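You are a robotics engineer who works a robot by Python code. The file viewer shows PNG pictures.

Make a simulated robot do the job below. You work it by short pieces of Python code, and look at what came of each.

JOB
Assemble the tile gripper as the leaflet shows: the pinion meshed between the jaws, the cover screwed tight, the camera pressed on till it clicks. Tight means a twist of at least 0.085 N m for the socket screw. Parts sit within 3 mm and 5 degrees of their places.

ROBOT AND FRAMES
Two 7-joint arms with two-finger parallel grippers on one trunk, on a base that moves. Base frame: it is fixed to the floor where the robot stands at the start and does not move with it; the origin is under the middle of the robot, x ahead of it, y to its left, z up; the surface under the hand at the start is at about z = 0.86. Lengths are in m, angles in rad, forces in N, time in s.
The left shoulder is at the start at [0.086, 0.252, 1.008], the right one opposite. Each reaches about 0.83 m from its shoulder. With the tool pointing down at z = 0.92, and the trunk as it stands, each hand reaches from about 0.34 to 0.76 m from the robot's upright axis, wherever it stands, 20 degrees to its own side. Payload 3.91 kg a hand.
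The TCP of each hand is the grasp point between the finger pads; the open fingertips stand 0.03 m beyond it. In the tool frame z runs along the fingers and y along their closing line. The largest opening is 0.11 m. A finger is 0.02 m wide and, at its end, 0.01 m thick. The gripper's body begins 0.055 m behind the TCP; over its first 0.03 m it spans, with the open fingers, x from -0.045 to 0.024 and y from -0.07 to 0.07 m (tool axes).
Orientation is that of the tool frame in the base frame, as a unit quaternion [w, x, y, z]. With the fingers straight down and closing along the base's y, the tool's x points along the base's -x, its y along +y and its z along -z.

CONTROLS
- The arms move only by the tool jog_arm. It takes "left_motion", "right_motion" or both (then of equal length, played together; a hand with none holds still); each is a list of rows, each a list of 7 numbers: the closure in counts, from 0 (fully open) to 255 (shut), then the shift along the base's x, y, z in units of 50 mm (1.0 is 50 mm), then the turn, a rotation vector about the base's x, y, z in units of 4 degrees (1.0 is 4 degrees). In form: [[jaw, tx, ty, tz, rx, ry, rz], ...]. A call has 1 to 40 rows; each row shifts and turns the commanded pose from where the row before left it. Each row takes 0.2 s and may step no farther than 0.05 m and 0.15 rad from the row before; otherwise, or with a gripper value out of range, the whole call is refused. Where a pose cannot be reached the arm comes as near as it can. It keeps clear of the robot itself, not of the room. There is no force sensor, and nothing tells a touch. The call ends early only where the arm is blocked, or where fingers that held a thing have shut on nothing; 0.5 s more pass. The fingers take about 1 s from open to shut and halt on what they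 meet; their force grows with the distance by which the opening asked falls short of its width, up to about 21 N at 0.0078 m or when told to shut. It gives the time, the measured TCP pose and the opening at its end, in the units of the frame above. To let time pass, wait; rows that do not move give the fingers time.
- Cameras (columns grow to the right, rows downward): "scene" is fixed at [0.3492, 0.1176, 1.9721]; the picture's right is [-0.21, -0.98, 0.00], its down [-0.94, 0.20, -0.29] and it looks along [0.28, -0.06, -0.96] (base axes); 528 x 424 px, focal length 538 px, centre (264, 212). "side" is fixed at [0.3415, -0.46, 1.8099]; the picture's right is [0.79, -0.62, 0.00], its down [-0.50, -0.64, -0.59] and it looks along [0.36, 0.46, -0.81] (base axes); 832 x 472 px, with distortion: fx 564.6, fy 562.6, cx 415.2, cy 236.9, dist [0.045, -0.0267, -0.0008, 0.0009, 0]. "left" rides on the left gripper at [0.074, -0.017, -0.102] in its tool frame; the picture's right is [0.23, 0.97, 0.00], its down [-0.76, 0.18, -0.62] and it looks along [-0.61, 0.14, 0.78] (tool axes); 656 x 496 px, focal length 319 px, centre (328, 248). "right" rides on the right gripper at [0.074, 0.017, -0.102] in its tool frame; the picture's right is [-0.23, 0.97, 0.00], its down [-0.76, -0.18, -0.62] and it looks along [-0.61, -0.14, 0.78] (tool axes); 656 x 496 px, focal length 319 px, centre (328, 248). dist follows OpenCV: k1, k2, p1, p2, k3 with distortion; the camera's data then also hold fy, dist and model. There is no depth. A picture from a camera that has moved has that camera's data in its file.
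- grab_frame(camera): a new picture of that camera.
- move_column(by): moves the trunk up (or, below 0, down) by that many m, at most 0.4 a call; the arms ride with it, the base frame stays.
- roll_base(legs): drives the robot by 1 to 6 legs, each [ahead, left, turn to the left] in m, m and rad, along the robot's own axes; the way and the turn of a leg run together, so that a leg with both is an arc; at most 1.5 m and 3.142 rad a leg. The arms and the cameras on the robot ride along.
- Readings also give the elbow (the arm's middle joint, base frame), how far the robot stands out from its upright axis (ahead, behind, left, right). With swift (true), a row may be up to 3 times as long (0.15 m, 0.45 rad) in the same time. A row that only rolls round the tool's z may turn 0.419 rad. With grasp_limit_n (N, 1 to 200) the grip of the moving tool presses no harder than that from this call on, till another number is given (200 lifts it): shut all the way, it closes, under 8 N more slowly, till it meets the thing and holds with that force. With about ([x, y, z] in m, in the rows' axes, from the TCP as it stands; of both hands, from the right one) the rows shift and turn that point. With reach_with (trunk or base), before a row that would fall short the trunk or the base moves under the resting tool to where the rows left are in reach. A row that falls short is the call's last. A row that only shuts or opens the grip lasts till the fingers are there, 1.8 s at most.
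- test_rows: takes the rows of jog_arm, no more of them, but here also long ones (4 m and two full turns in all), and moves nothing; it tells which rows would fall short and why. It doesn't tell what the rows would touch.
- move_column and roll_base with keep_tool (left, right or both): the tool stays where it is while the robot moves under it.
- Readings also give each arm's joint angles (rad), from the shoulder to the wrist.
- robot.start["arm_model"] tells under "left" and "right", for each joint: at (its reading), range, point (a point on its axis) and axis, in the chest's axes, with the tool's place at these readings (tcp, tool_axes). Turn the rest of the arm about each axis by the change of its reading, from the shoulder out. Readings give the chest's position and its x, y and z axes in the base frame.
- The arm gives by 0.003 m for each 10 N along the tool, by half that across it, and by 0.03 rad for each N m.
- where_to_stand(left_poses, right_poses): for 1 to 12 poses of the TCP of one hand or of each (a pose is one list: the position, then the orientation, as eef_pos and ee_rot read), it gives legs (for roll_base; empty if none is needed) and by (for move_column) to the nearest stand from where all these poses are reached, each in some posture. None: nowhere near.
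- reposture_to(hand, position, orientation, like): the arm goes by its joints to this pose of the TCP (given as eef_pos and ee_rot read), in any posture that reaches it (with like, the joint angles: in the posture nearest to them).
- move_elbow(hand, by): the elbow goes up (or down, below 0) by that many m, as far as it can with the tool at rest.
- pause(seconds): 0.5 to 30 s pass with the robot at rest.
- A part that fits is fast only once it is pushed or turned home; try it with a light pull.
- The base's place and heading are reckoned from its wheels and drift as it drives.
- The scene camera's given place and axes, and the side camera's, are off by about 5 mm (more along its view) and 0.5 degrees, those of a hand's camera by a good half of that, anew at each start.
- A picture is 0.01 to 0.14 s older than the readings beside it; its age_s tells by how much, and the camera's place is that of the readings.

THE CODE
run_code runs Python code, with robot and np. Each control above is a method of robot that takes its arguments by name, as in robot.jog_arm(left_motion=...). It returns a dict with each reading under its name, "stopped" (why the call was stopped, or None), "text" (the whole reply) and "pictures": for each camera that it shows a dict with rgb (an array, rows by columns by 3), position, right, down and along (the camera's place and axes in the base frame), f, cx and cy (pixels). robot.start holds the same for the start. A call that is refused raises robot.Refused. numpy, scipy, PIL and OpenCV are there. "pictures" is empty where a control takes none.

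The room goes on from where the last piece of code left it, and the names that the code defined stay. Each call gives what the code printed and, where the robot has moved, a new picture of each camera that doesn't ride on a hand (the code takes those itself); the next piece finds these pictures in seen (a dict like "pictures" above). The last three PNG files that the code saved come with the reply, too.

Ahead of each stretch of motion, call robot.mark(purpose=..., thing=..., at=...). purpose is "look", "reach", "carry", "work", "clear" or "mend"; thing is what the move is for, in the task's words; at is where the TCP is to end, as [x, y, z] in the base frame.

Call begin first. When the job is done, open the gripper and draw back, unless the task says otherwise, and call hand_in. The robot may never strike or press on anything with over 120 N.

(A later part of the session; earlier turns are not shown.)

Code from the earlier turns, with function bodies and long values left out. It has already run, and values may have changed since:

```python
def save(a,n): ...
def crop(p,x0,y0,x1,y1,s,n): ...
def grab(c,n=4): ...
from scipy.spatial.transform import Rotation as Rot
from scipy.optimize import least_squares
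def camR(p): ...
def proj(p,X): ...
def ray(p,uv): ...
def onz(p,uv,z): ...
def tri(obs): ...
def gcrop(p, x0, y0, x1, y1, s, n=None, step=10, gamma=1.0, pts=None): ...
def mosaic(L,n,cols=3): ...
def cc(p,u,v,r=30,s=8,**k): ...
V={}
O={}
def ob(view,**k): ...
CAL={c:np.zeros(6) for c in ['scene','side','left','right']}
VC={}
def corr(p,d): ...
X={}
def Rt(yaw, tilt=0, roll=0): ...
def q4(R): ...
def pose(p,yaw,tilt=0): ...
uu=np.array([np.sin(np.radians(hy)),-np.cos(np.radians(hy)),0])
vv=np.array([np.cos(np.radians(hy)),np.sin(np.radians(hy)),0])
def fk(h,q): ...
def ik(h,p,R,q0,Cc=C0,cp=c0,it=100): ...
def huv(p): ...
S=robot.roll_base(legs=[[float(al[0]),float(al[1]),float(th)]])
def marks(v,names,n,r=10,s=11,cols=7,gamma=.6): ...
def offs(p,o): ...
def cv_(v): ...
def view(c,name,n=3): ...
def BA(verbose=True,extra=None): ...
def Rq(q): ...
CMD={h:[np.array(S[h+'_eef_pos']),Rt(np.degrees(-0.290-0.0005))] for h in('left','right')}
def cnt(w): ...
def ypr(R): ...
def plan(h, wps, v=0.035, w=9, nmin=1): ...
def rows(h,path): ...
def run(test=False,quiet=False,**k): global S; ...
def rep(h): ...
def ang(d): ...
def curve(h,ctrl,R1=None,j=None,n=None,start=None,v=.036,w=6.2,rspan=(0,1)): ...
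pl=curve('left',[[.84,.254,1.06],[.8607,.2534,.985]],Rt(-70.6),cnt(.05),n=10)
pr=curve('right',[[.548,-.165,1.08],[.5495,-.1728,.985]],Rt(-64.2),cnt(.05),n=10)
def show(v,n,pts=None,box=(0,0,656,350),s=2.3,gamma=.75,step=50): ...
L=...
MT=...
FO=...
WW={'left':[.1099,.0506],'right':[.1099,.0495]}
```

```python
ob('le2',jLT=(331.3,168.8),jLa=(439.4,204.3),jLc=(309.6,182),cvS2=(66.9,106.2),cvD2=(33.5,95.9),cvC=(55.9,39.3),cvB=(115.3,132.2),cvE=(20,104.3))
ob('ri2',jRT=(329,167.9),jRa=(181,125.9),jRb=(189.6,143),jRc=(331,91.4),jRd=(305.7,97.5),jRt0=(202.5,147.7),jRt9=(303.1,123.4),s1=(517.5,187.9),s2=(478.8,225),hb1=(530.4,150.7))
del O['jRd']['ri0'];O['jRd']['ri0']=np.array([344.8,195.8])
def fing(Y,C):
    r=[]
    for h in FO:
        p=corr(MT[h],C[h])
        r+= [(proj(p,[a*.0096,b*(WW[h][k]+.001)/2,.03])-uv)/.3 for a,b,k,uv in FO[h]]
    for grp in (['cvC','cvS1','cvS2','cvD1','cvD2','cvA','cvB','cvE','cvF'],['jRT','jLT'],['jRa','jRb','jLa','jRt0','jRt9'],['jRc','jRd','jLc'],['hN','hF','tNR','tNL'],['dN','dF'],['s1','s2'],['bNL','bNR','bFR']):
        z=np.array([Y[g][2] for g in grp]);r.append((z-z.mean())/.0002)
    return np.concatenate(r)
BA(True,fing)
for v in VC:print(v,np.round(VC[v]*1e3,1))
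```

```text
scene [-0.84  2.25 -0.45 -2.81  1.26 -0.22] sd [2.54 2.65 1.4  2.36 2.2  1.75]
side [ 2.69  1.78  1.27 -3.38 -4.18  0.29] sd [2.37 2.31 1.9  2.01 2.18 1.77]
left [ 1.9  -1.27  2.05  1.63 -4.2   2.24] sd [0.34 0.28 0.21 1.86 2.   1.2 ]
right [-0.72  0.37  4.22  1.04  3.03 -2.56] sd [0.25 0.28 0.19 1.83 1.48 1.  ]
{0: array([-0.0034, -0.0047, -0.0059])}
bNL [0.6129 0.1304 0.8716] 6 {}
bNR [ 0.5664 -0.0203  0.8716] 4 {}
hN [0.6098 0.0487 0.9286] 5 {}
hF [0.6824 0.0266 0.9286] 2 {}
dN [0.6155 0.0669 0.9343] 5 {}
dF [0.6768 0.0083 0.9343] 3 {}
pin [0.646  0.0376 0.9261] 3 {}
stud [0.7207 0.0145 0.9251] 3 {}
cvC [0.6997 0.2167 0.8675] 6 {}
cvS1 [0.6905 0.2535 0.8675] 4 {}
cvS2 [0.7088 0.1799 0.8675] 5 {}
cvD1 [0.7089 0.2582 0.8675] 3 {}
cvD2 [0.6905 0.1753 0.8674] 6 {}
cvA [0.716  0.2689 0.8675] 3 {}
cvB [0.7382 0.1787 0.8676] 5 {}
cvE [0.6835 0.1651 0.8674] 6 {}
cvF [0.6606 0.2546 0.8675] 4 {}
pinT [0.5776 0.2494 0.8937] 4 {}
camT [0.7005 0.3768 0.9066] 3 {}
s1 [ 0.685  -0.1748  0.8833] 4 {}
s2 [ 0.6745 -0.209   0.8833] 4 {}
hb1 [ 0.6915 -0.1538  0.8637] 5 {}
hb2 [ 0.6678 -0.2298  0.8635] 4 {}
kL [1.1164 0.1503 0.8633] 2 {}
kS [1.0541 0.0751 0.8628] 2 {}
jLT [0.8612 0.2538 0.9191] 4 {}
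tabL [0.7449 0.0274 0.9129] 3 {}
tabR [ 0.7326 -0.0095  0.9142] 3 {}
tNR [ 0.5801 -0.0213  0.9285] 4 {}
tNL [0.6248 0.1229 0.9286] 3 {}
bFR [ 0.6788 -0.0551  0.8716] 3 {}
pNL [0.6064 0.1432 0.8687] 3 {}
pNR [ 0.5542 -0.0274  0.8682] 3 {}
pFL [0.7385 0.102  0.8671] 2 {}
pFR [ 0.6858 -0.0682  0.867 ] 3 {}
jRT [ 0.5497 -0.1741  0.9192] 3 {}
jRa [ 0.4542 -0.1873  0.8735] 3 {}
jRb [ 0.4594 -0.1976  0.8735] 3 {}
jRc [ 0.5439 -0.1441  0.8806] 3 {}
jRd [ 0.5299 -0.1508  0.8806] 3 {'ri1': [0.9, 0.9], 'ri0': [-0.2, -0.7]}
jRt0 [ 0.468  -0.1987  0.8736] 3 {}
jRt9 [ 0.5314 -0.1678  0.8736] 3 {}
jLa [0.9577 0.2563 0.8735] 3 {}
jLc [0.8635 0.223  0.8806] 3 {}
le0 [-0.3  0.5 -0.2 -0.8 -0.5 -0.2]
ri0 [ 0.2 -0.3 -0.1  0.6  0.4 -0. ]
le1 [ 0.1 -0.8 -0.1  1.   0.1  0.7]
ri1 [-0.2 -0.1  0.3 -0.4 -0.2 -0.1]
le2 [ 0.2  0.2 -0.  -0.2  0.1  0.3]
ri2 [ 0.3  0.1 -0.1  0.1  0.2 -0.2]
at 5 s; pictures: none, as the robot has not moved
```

```python
def tcp(v):
    p=cv_(v);h=p['cam'];m=corr(MT[h],CAL[h])
    R=camR(p)@camR(m).T;return p['position']-R@m['position'],Rot.from_matrix(R)
for v in('le1','ri1','le2','ri2'):
    p,R=tcp(v);print(v,p,ypr(R))
gL=np.r_[X['jLT'][:2],.921];gR=np.r_[X['jRT'][:2],.921]
pl=curve('left',[CMD['left'][0]+gL-tcp('le2')[0]],n=4);pr=curve('right',[CMD['right'][0]+gR-tcp('ri2')[0]],n=4)
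run(left=pl,right=pr)
view('left','le3');view('right','ri3')
for v in('le3','ri3'):
    p,R=tcp(v);print(v,p,ypr(R))
print(gL,gR)
show('le3','a.png',list(X.values()));show('ri3','b.png',list(X.values()))
```

```text
le1 [0.5994 0.261  1.1084] [-16.62   0.03  -0.04]
ri1 [ 0.5243 -0.0485  1.1335] [-16.62  -0.02   0.  ]
le2 [0.8587 0.2513 0.9838] [-70.46  -0.18   0.14]
ri2 [ 0.5493 -0.1724  0.9852] [-64.22  -0.26  -0.04]
left t 6.6 pos [0.8616 0.2554 0.9226] err mm [-1.7 -0.5  0.4] ypr [-70.46  -0.13   0.19] cmd [-70.6  -0.    0. ] w 0.0506 q [2.384, 0.543, -1.6, 1.147, 1.691, -1.709, -0.328] chest [0.2374, 0.1825, 1.021]
right t 6.6 pos [ 0.5493 -0.1758  0.9218] err mm [-0.6 -1.2  1. ] ypr [-64.11  -0.29  -0.18] cmd [-64.2  -0.    0. ] w 0.0495 q [2.466, 0.949, -1.595, 1.991, -1.333, 1.688, -1.26] chest [0.2374, 0.1825, 1.021]
le3 [0.8623 0.2556 0.9247] [-70.42  -0.22   0.16]
ri3 [ 0.5499 -0.1763  0.9208] [-64.09  -0.41  -0.09]
[0.8612 0.2538 0.921 ] [ 0.5497 -0.1741  0.921 ]
at 7 s; pictures: scene, side, a.png, b.png
```

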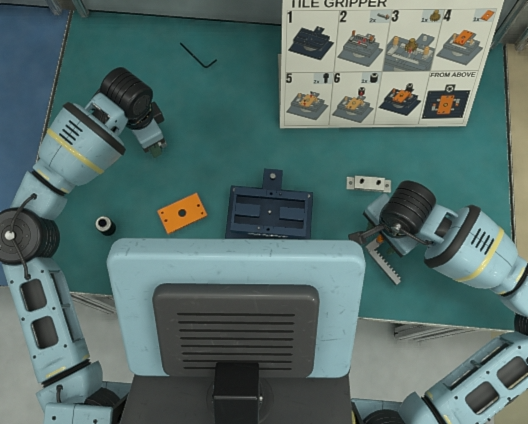

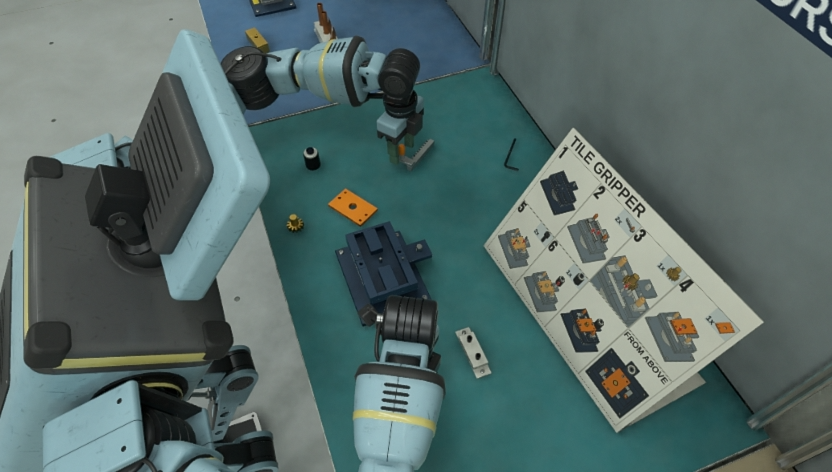

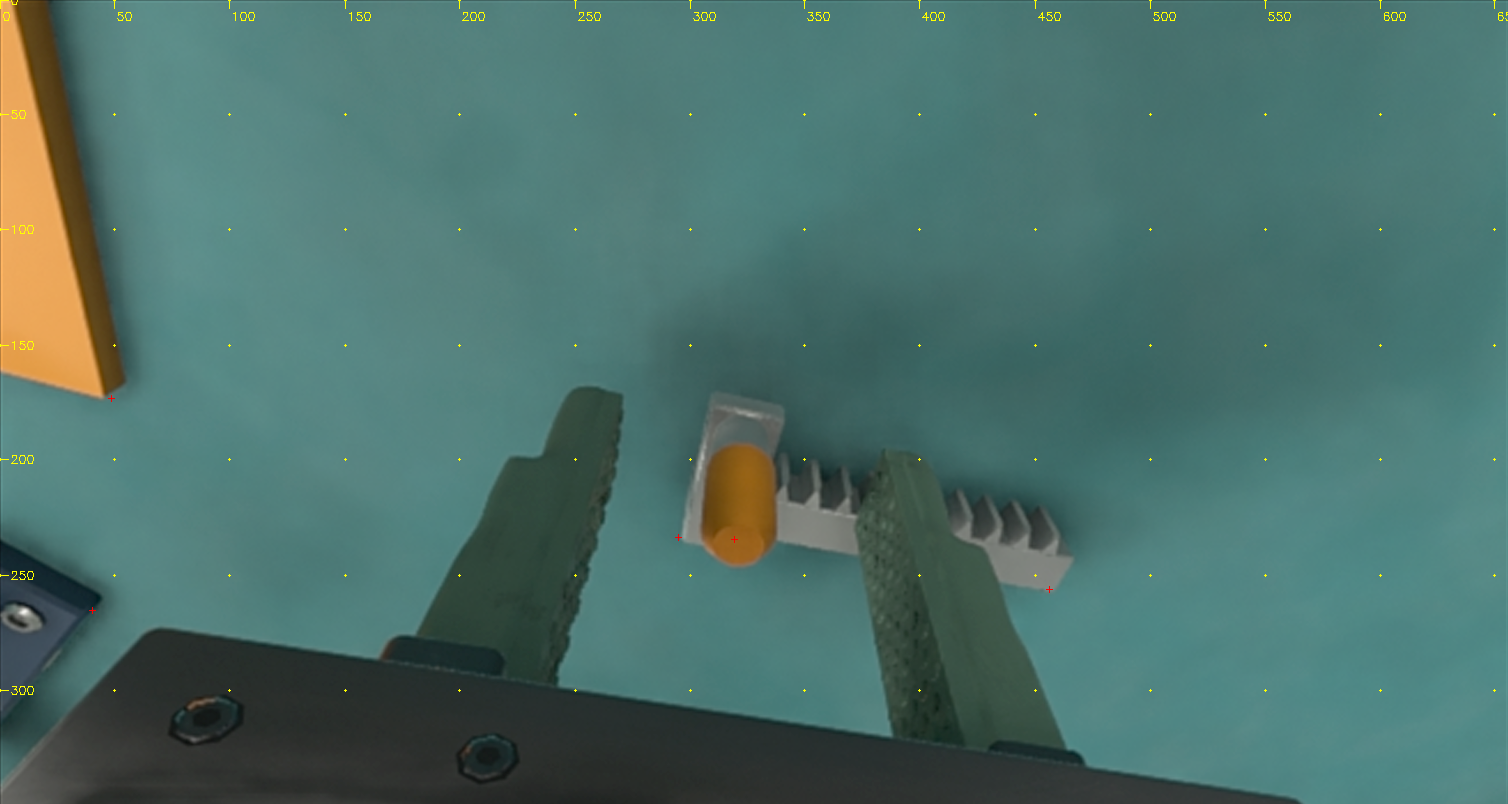

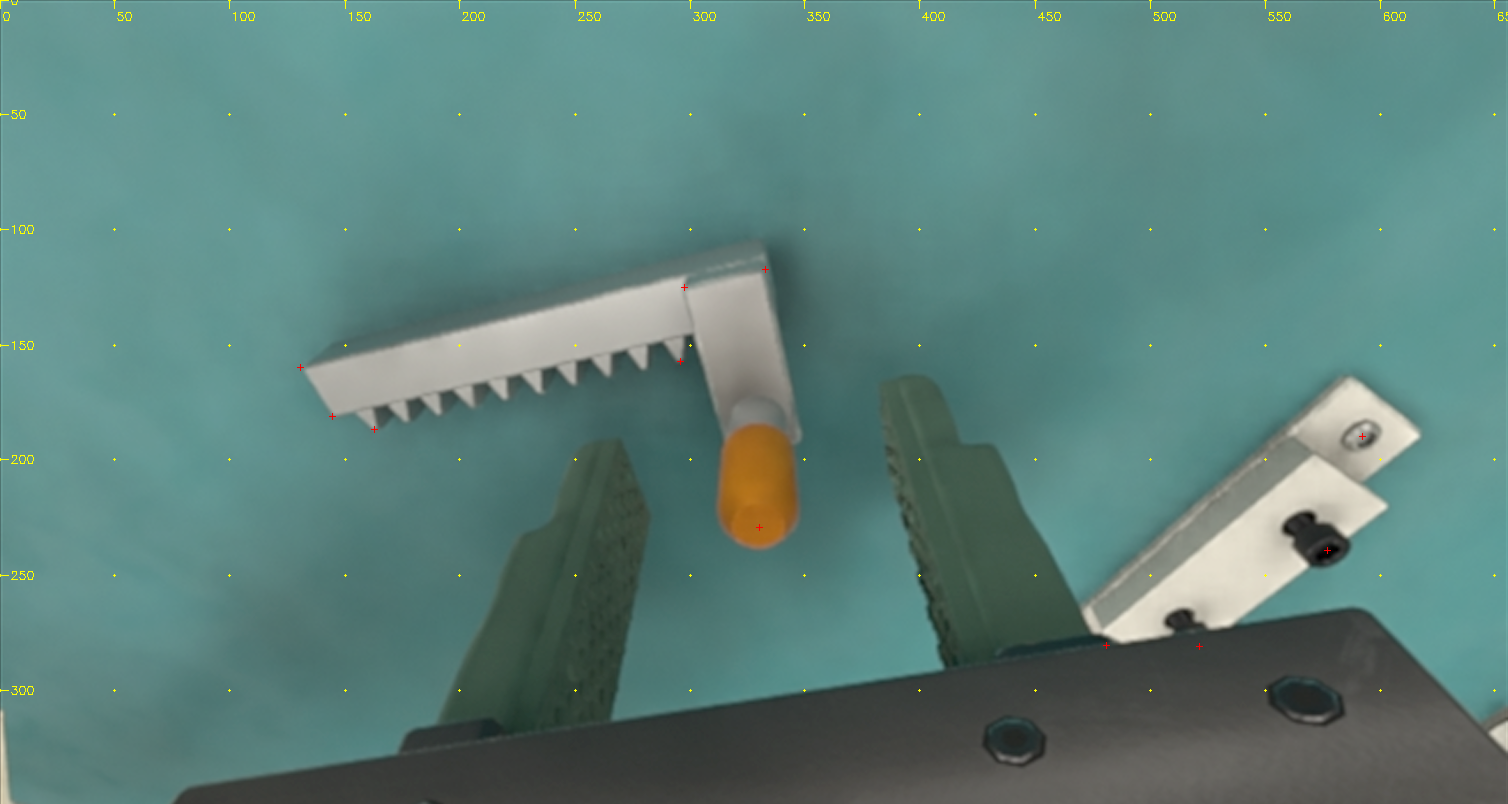

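```python
def avgpos(p):
    if 'S' in p and p['cam'] in MT and 'raw' not in p:
        h=p['cam'];p['raw']=p['position'].copy();R=camR(p)@camR(MT[h]).T
        p['position']=(p['raw']+np.array(p['S'][h+'_eef_pos'])+R@MT[h]['position'])/2
for v in V: avgpos(V[v])
_view=view
def view(c,name,n=3):
    p=_view(c,name,n);avgpos(p);return p
mosaic([cc(V['le3'],315,228,25,7.5),cc(V['le3'],455,245,25,7.5),cc(V['le3'],45,165,25,7.5),cc(V['ri3'],330,222,25,7.5),cc(V['ri3'],148,172,25,7.5),cc(V['ri3'],313,137,25,7.5),cc(V['ri3'],573,235,25,7.5,gamma=.5),cc(V['ri3'],592,190,25,7.5)],'a.png',4)
```

```text
at 7 s; pictures: a.png
```

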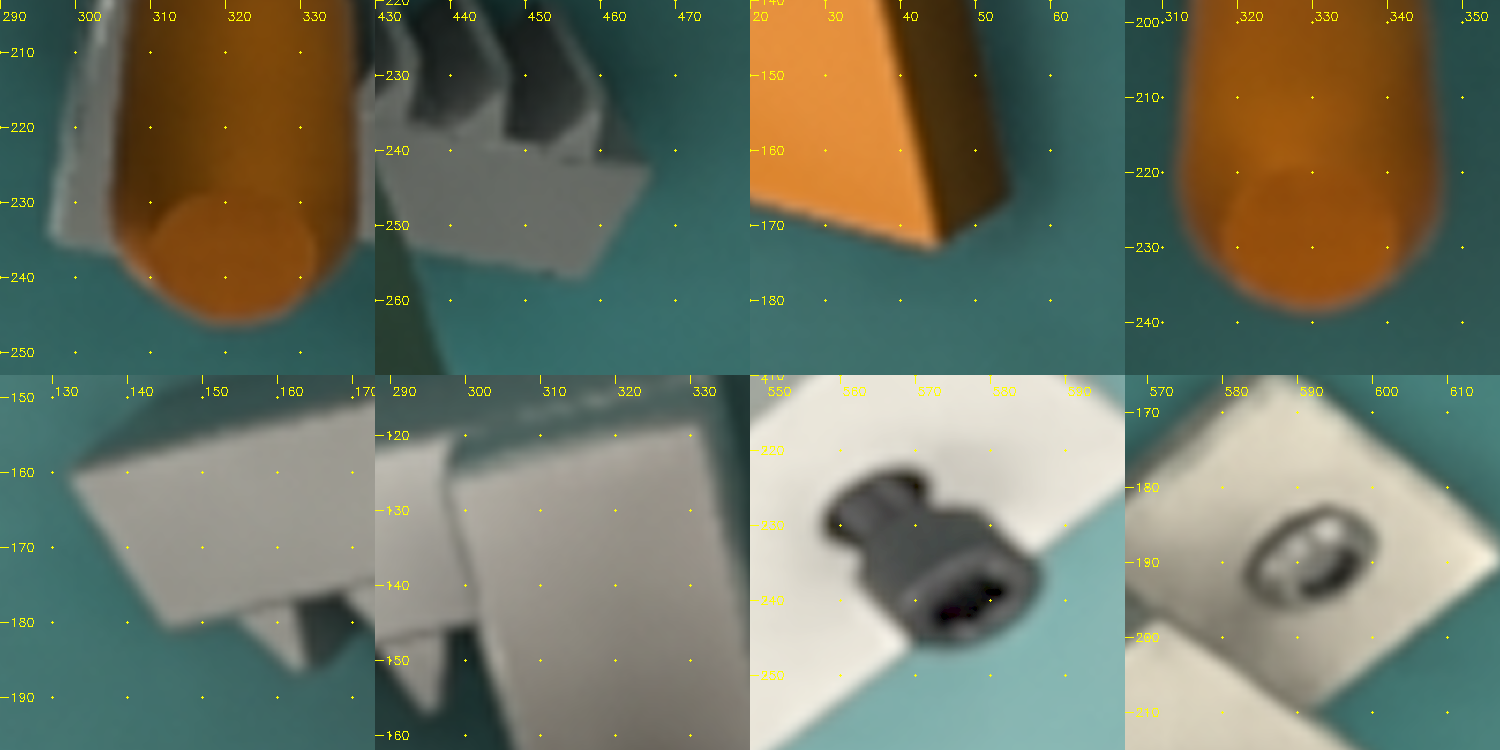

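```python
ob('le3',jLT=(321,237.1),jLa=(457.7,257.3),jLc=(296,234.8),cvB=(45.3,173.5))
ob('ri3',jRT=(329.8,228.7),jRa=(132,160.2),jRb=(145.2,181.4),jRc=(331.7,118.2),jRd=(297.9,126),jRt0=(163.3,187),jRt9=(295.3,157.2),s1=(577,239.6),hb1=(591.9,189.8))
BA(False,fing)
for v,n in(('le3','jLT'),('ri3','jRT')):
    p,R=tcp(v);print(v,p,ypr(R),X[n],R.inv().apply(X[n]-p),np.round(VC[v]*1e3,1),p-CMD[V[v]['cam']][0])
for v in('le2','ri2'): print(tcp(v)[0]-V[v]['cmd'][0])
print(CAL)
```

```text
le3 [0.8621 0.2552 0.9231] [-70.38  -0.2    0.18] [0.8615 0.2538 0.9192] [-0.0011 -0.0011  0.0039] [-0.1 -0.1  0.7 -0.3  0.7 -0.3] [-0.0011 -0.0007  0.0009]
ri3 [ 0.5499 -0.1761  0.9213] [-64.1   -0.42  -0.11] [ 0.5496 -0.1742  0.9192] [0.0018 0.0006 0.0021] [ 0.4  0.1  0.   0.1 -0.5 -0.1] [ 0.     -0.0015  0.0005]
[-0.002  -0.0019 -0.0008]
[-0.0002  0.0003  0.0002]
{'scene': array([-0.0011,  0.0021, -0.0007, -0.0028,  0.0013, -0.    ]), 'side': array([ 0.0024,  0.0018,  0.0015, -0.0032, -0.0039,  0.0003]), 'left': array([ 0.0018, -0.0014,  0.0021,  0.0011, -0.0034,  0.0022]), 'right': array([-0.0007,  0.0004,  0.0042,  0.0011,  0.0028, -0.0027])}
at 7 s; pictures: none, as the robot has not moved
```

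```python
pl=plan('left',[(CMD['left'][0]+[-.0007,-.0006,0],None,cnt(.03),1),(None,None,255,1)])
pr=plan('right',[(CMD['right'][0]+[.0002,.0010,0],None,cnt(.03),1),(None,None,255,1)])
run(left=pl,right=pr)
view('left','le4');view('right','ri4')
show('le4','a.png',list(X.values()));show('ri4','b.png',list(X.values()))
```

```text
left t 7.3 pos [0.8627 0.2563 0.9208] err mm [ 0.1  1.  -1.4] ypr [-70.46  -0.04   0.25] cmd [-70.6  -0.    0. ] w 0.0131 q [2.384, 0.541, -1.599, 1.147, 1.691, -1.709, -0.325] chest [0.2374, 0.1825, 1.021]
right t 7.3 pos [ 0.5504 -0.1736  0.92  ] err mm [ 0.3 -0.  -0.8] ypr [-64.17  -0.26  -0.02] cmd [-64.2  -0.    0. ] w 0.0131 q [2.464, 0.946, -1.593, 1.993, -1.333, 1.686, -1.253] chest [0.2374, 0.1825, 1.021]
at 7 s; pictures: scene, side, a.png, b.png
```

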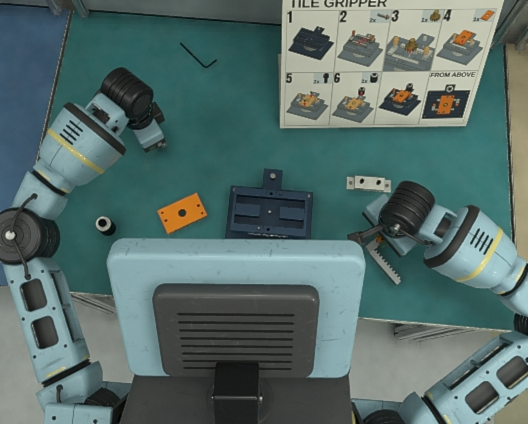

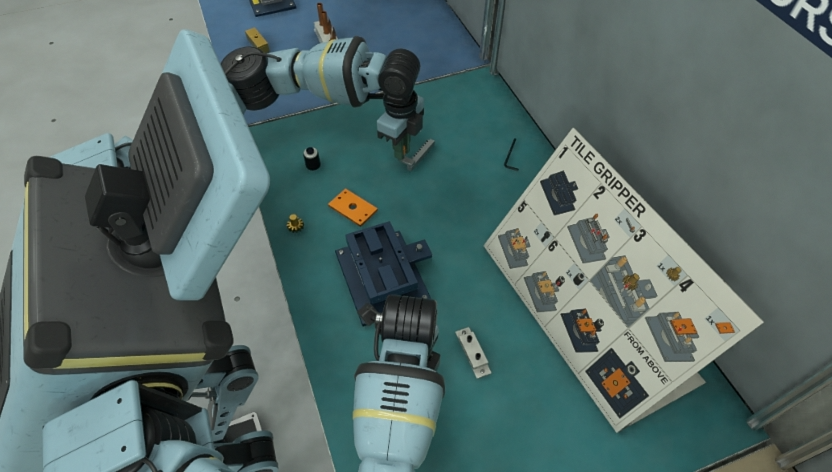

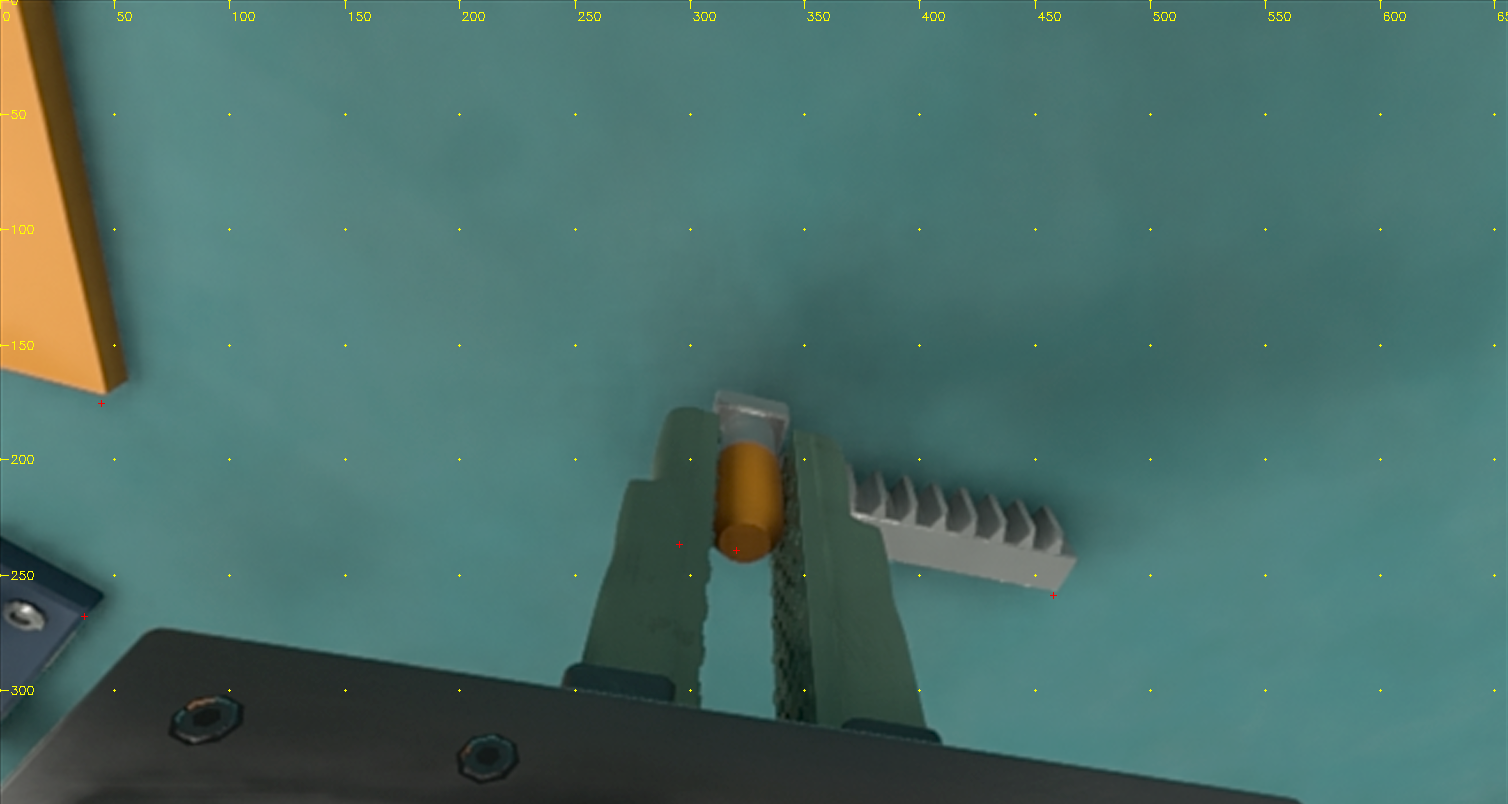

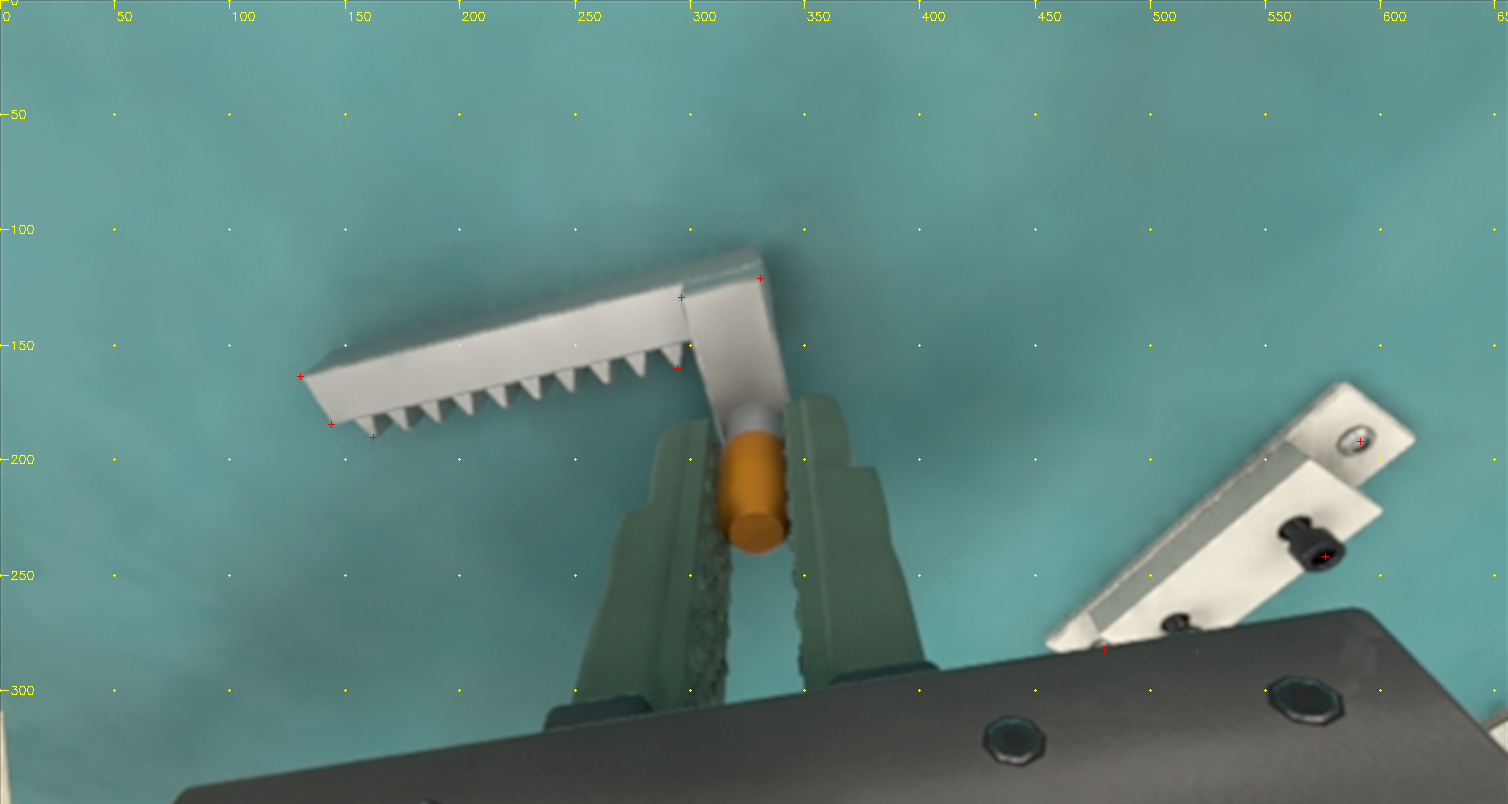

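```python
H0=np.r_[X['pin'][:2],0];hy=-17.15
def setH():
    global uu,vv
    uu=np.array([np.sin(np.radians(hy)),-np.cos(np.radians(hy)),0]);vv=np.array([np.cos(np.radians(hy)),np.sin(np.radians(hy)),0])
setH()
def Hp(u,v,z): return H0+u*uu+v*vv+np.array([0,0,z])
EO={'left':np.array([-.0012,-.0005,-.0003]),'right':np.array([0,-.0005,.0002])}  # actual - commanded
p0=CMD['left'][0];g=Hp(.049,0,1.005)-EO['left']
pl=curve('left',[p0+[0,0,.12],Hp(-.1,.04,1.06),g+[0,0,.05],g],Rt(hy),n=13)
for a in pl:print(huv(a[0]),end=' ')
robot.mark(purpose='carry',thing='jaw',at=Hp(.049,0,.977).tolist())
run(left=pl)
view('left','le5');show('le5','a.png',list(X.values()),gamma=.6)
```

```text
[-0.2704  0.142   0.9394] [-0.2631  0.1378  0.9627] [-0.2464  0.1284  0.987 ] [-0.2206  0.1146  1.0077] [-0.1885  0.0982  1.0234] [-0.1525  0.0807  1.0345] [-0.1148  0.0632  1.0414] [-0.0769  0.0467  1.0447] [-0.0404  0.0319  1.0445] [-0.007   0.0192  1.0408] [0.0215 0.0093 1.0333] [0.0417 0.0028 1.0207] [0.0482 0.001  1.0053] left t 10.4 pos [ 0.6315 -0.009   1.005 ] err mm [-1.2 -0.4 -0.3] ypr [-17.25  -0.13   0.1 ] cmd [-17.15  -0.     0.  ] w 0.0131 q [2.604, -0.03, -1.56, 1.222, 1.967, -1.709, 1.272] chest [0.2394, 0.1825, 1.0192]
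at 10 s; pictures: scene, side, a.png
```

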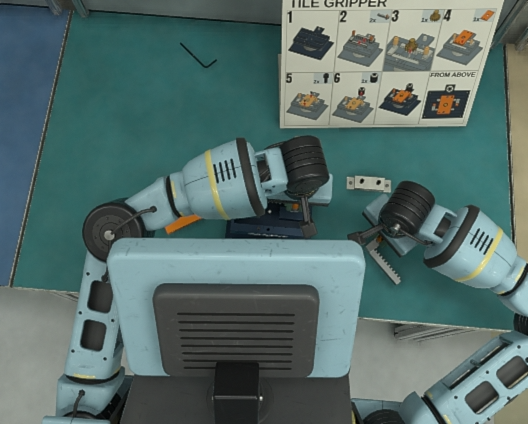

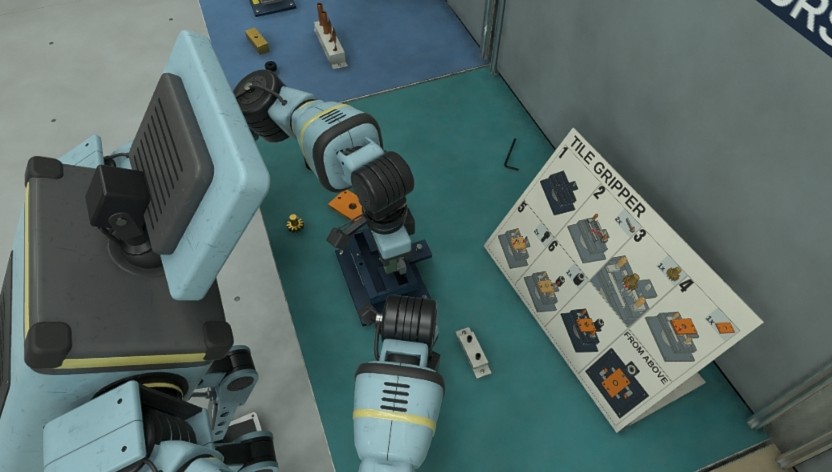

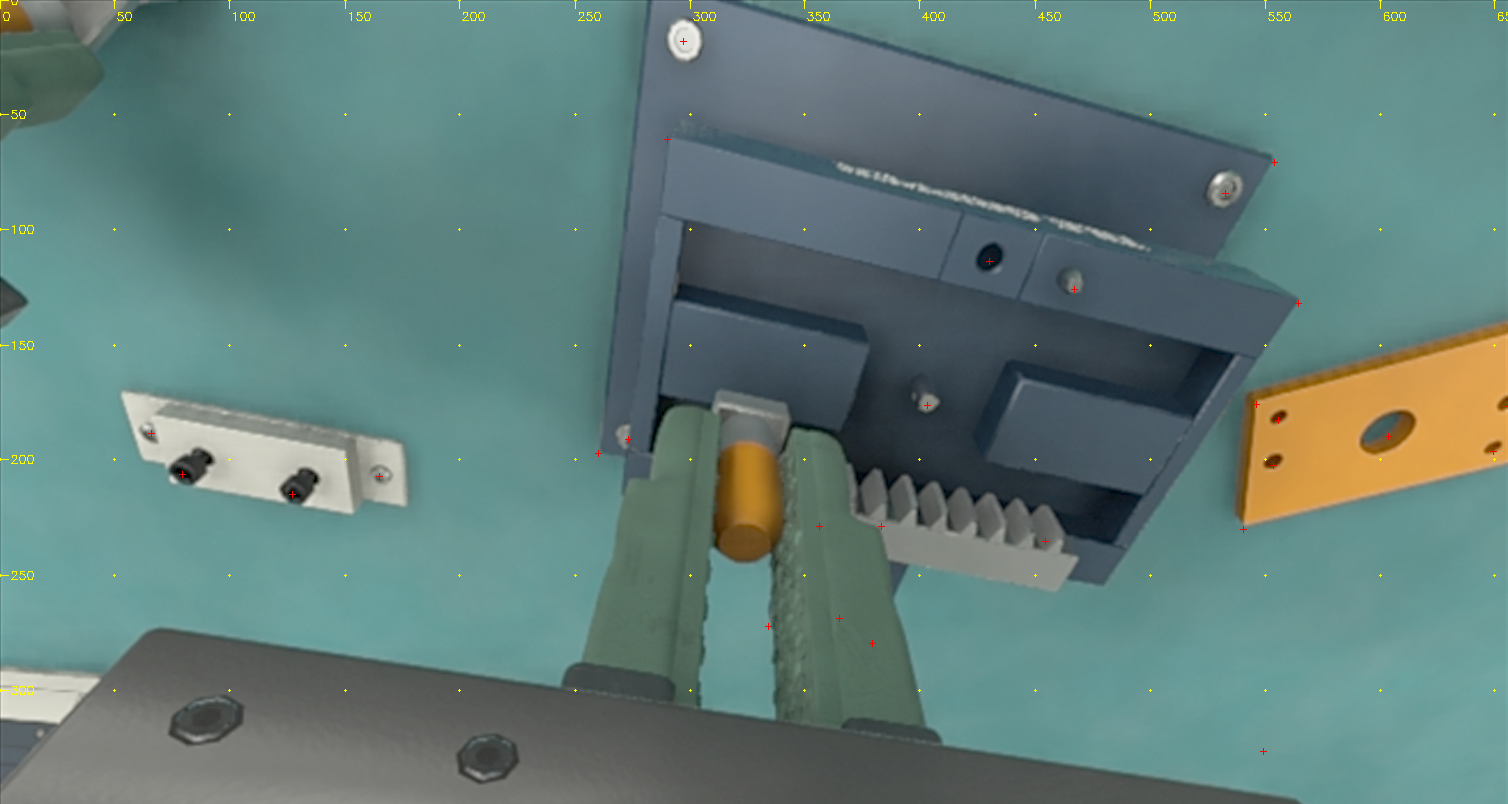

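```python
gcrop(V['le5'],265,45,425,200,8,'a.png',gamma=.5);gcrop(V['le5'],410,90,580,265,7.5,'b.png',gamma=.5)
marks('le5',['bNL','bNR','pNL','cvC','cvS2','cvD2','cvB','cvE','s1','s2','hb1','hb2','pFR','cvD1'],'c.png')
```

```text
at 10 s; pictures: a.png, b.png, c.png
```

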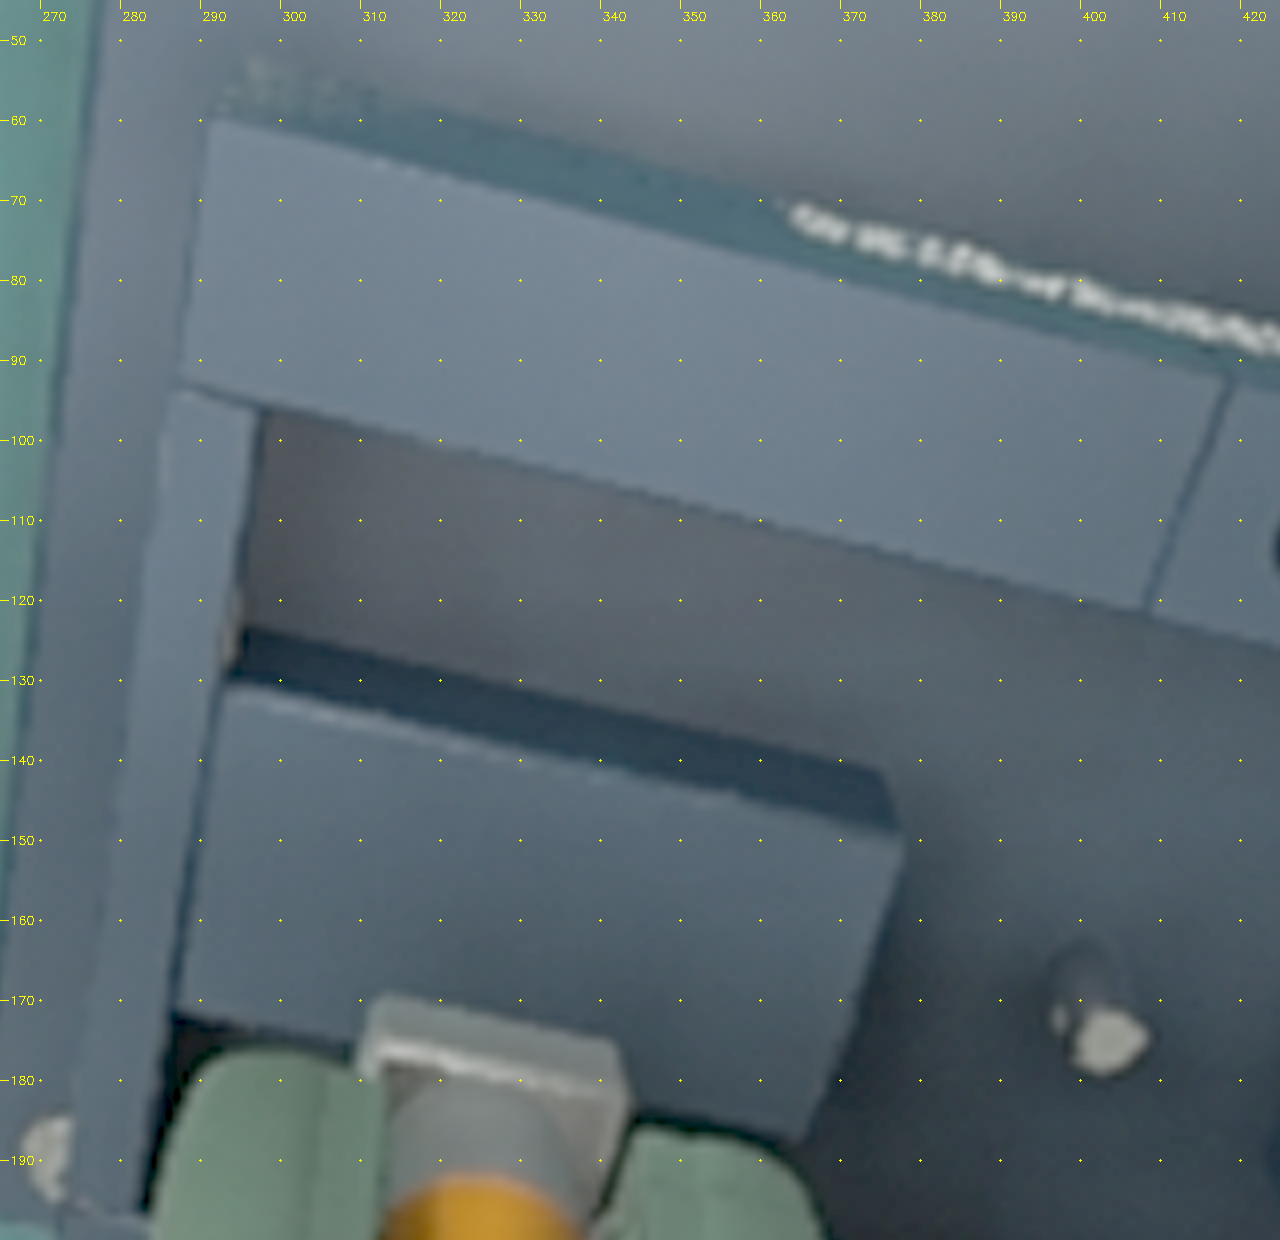

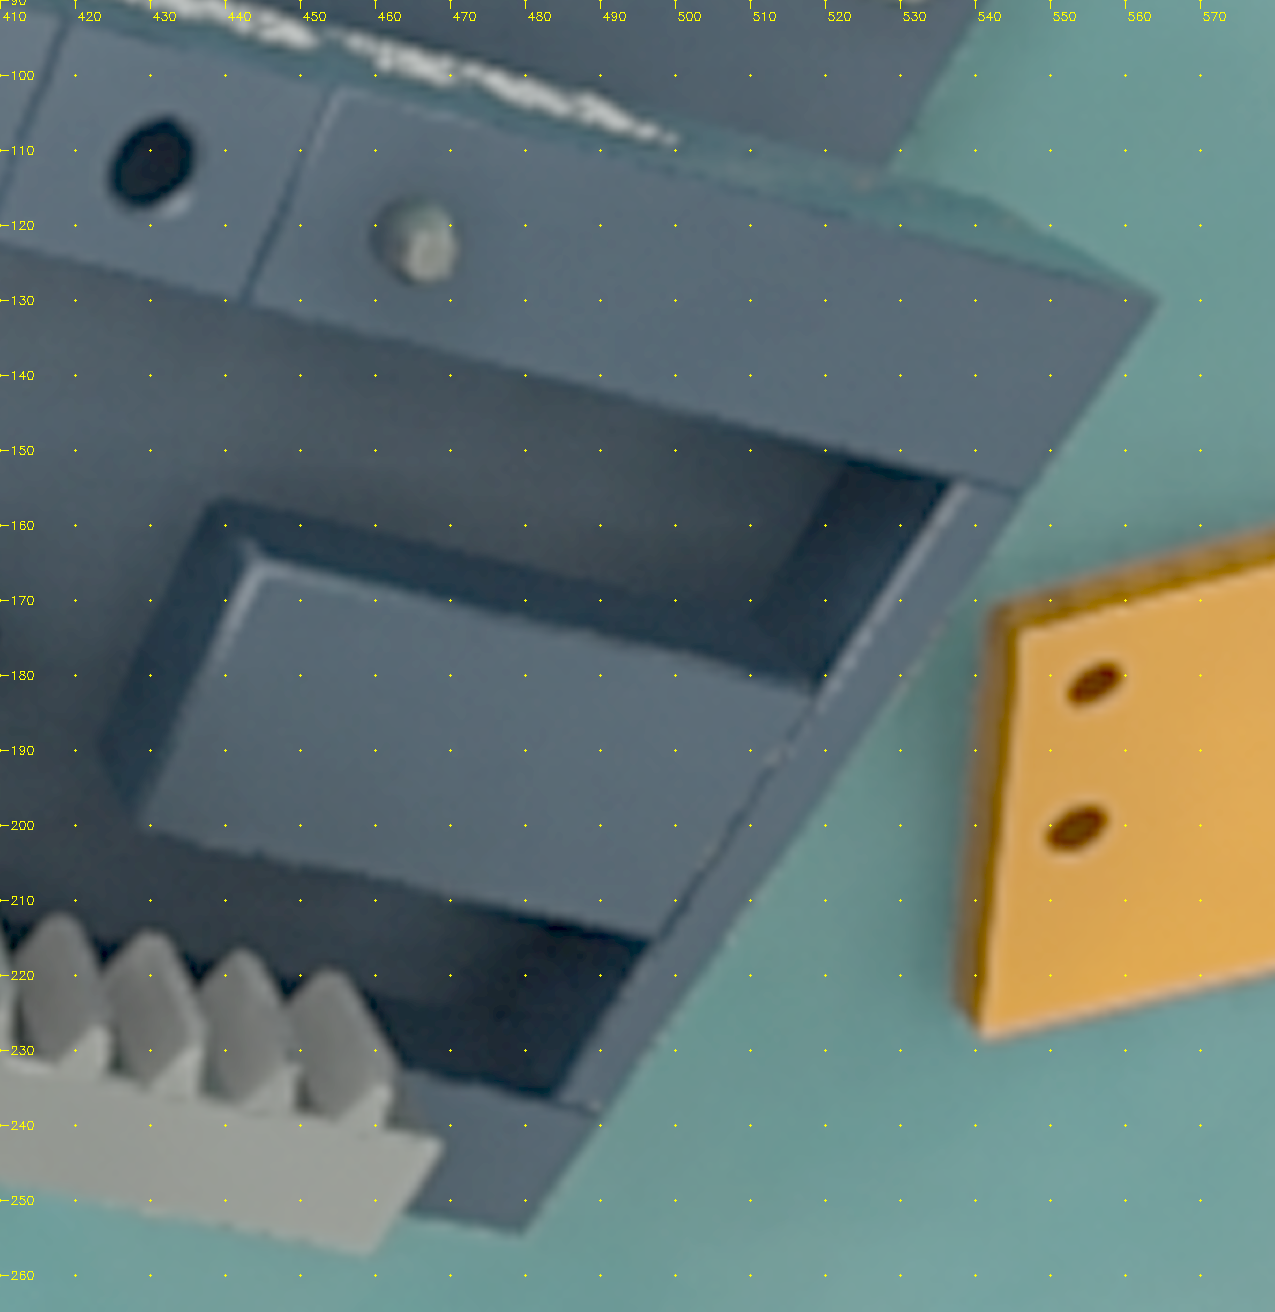

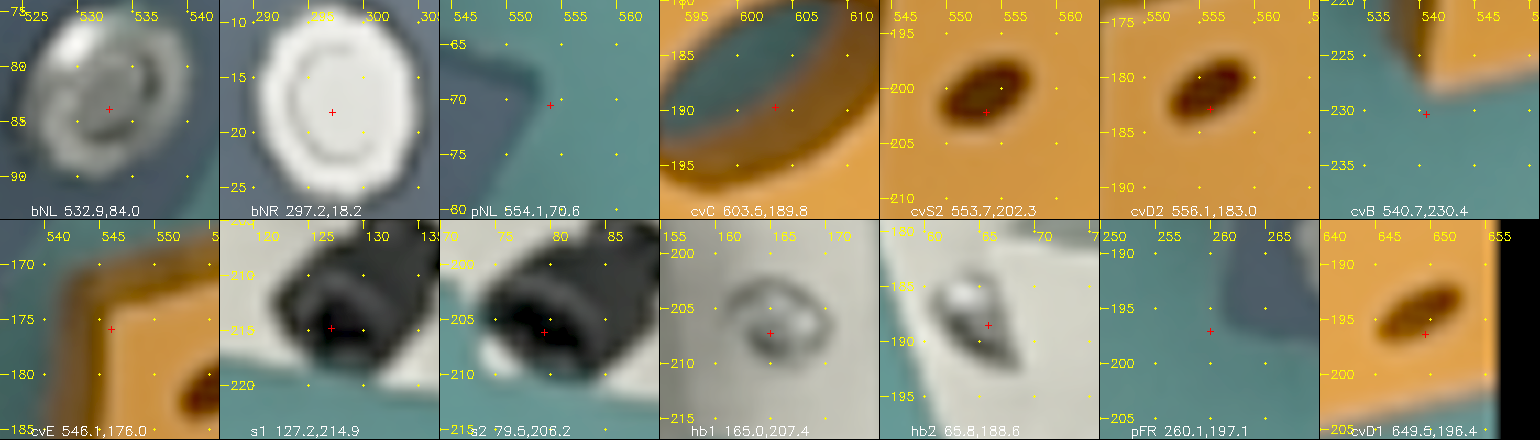

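```python
ob('le5',bNL=(533,82.6),bNR=(297.6,17.6),pNL=(553.4,68.3),cvC=(603.3,187.9),cvS2=(553.6,200.5),cvD2=(555.9,181.2),cvB=(541,228.8),cvE=(545.7,174),s1=(127.4,214.6),s2=(79.3,206.2),hb1=(165.4,206.6),pFR=(260.8,196.4),cvD1=(649,194.5),
   hN=(430.3,112),dN=(467,123.8),pin=(403.5,175.2),tNR=(291,59.4),tNL=(564.6,129.9))
BA(False,fing)
H0=np.r_[X['pin'][:2],0]
for n in['pin','hN','hF','dN','dF','stud','tNR','tNL','bNL','bNR']:print(n,X[n],huv(X[n]))
print(tcp('le5')[0]-CMD['left'][0],ypr(tcp('le5')[1]),VC['le5'])
p=cv_('le5');zt=X['hN'][2]
for uv in [(297.3,96),(292.5,130),(378,149.5),(364.8,188),(286.5,171.5),(537.3,153.9),(444,164.3),(427.5,200.3),(497,215.5),(484,236.8),(480,254.5)]: print(uv,huv(onz(p,uv,zt)))
for z in(.012,.013,.014):print([huv(onz(p,uv,zt-z)) for uv in[(375,141.5),(438,156)]])
# jaw dims in own frame (origin finger)
a=ang(X['jRt0']-X['jRt9']);print(a,ang(X['jRa']-X['jRc']))
for n in ['jRa','jRb','jRc','jRd','jRt0','jRt9']:print(n,Rot.from_euler('z',-ang(X['jRa']-X['jRc']),degrees=True).apply(X[n]-X['jRT']))
for n in ['jLa','jLc']:print(n,Rot.from_euler('z',-ang(X['jLa']-X['jLc']),degrees=True).apply(X[n]-X['jLT']))
```

```text
pin [0.646  0.0378 0.9258] [0.     0.     0.9258]
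hN [0.6097 0.0488 0.9281] [ 0.0002 -0.038   0.9281]
hF [0.6823 0.0268 0.9281] [-0.0002  0.038   0.9281]
dN [0.6154 0.067  0.9339] [-0.0189 -0.0379  0.9339]
dF [0.6768 0.0085 0.9339] [0.0189 0.038  0.9339]
stud [0.7207 0.0147 0.9249] [0.0001 0.0781 0.9249]
tNR [ 0.5802 -0.0211  0.9281] [ 0.0757 -0.0456  0.9281]
tNL [0.6247 0.1232 0.9281] [-0.0754 -0.0456  0.9281]
bNL [0.6128 0.1306 0.8712] [-0.0789 -0.0591  0.8712]
bNR [ 0.5665 -0.0202  0.8711] [ 0.0789 -0.0589  0.8711]
[-0.0003 -0.0003 -0.0001] [-17.17  -0.07   0.12] [-0.0003  0.0005 -0.0001 -0.0005 -0.0002  0.0012]
(297.3, 96) [ 0.07   -0.0301  0.9281]
(292.5, 130) [ 0.0697 -0.0126  0.9281]
(378, 149.5) [ 0.0207 -0.0125  0.9281]
(364.8, 188) [0.0209 0.0125 0.9281]
(286.5, 171.5) [0.0694 0.0123 0.9281]
(537.3, 153.9) [-0.0692 -0.0303  0.9281]
(444, 164.3) [-0.0198 -0.0126  0.9281]
(427.5, 200.3) [-0.0203  0.012   0.9281]
(497, 215.5) [-0.0694  0.0125  0.9281]
(484, 236.8) [-0.0701  0.0301  0.9281]
(480, 254.5) [-0.0755  0.0451  0.9281]
[array([ 0.0211, -0.0126,  0.9161]), array([-0.0195, -0.0126,  0.9161])]
[array([ 0.0208, -0.0123,  0.9151]), array([-0.02  , -0.0123,  0.9151])]
[array([ 0.0206, -0.012 ,  0.9141]), array([-0.0204, -0.012 ,  0.9141])]
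-153.9410293679248 -154.24783587860162
jRa [ 0.0918 -0.0294 -0.0459]
jRb [ 0.0917 -0.0179 -0.0459]
jRc [-0.0075 -0.0294 -0.0386]
jRd [ 0.0076 -0.0294 -0.0386]
jRt0 [ 0.0844 -0.0131 -0.0458]
jRt9 [ 0.0139 -0.0135 -0.0458]
jLa [ 0.0918 -0.0297 -0.0458]
jLc [-0.0081 -0.0297 -0.0387]
at 10 s; pictures: none, as the robot has not moved
```

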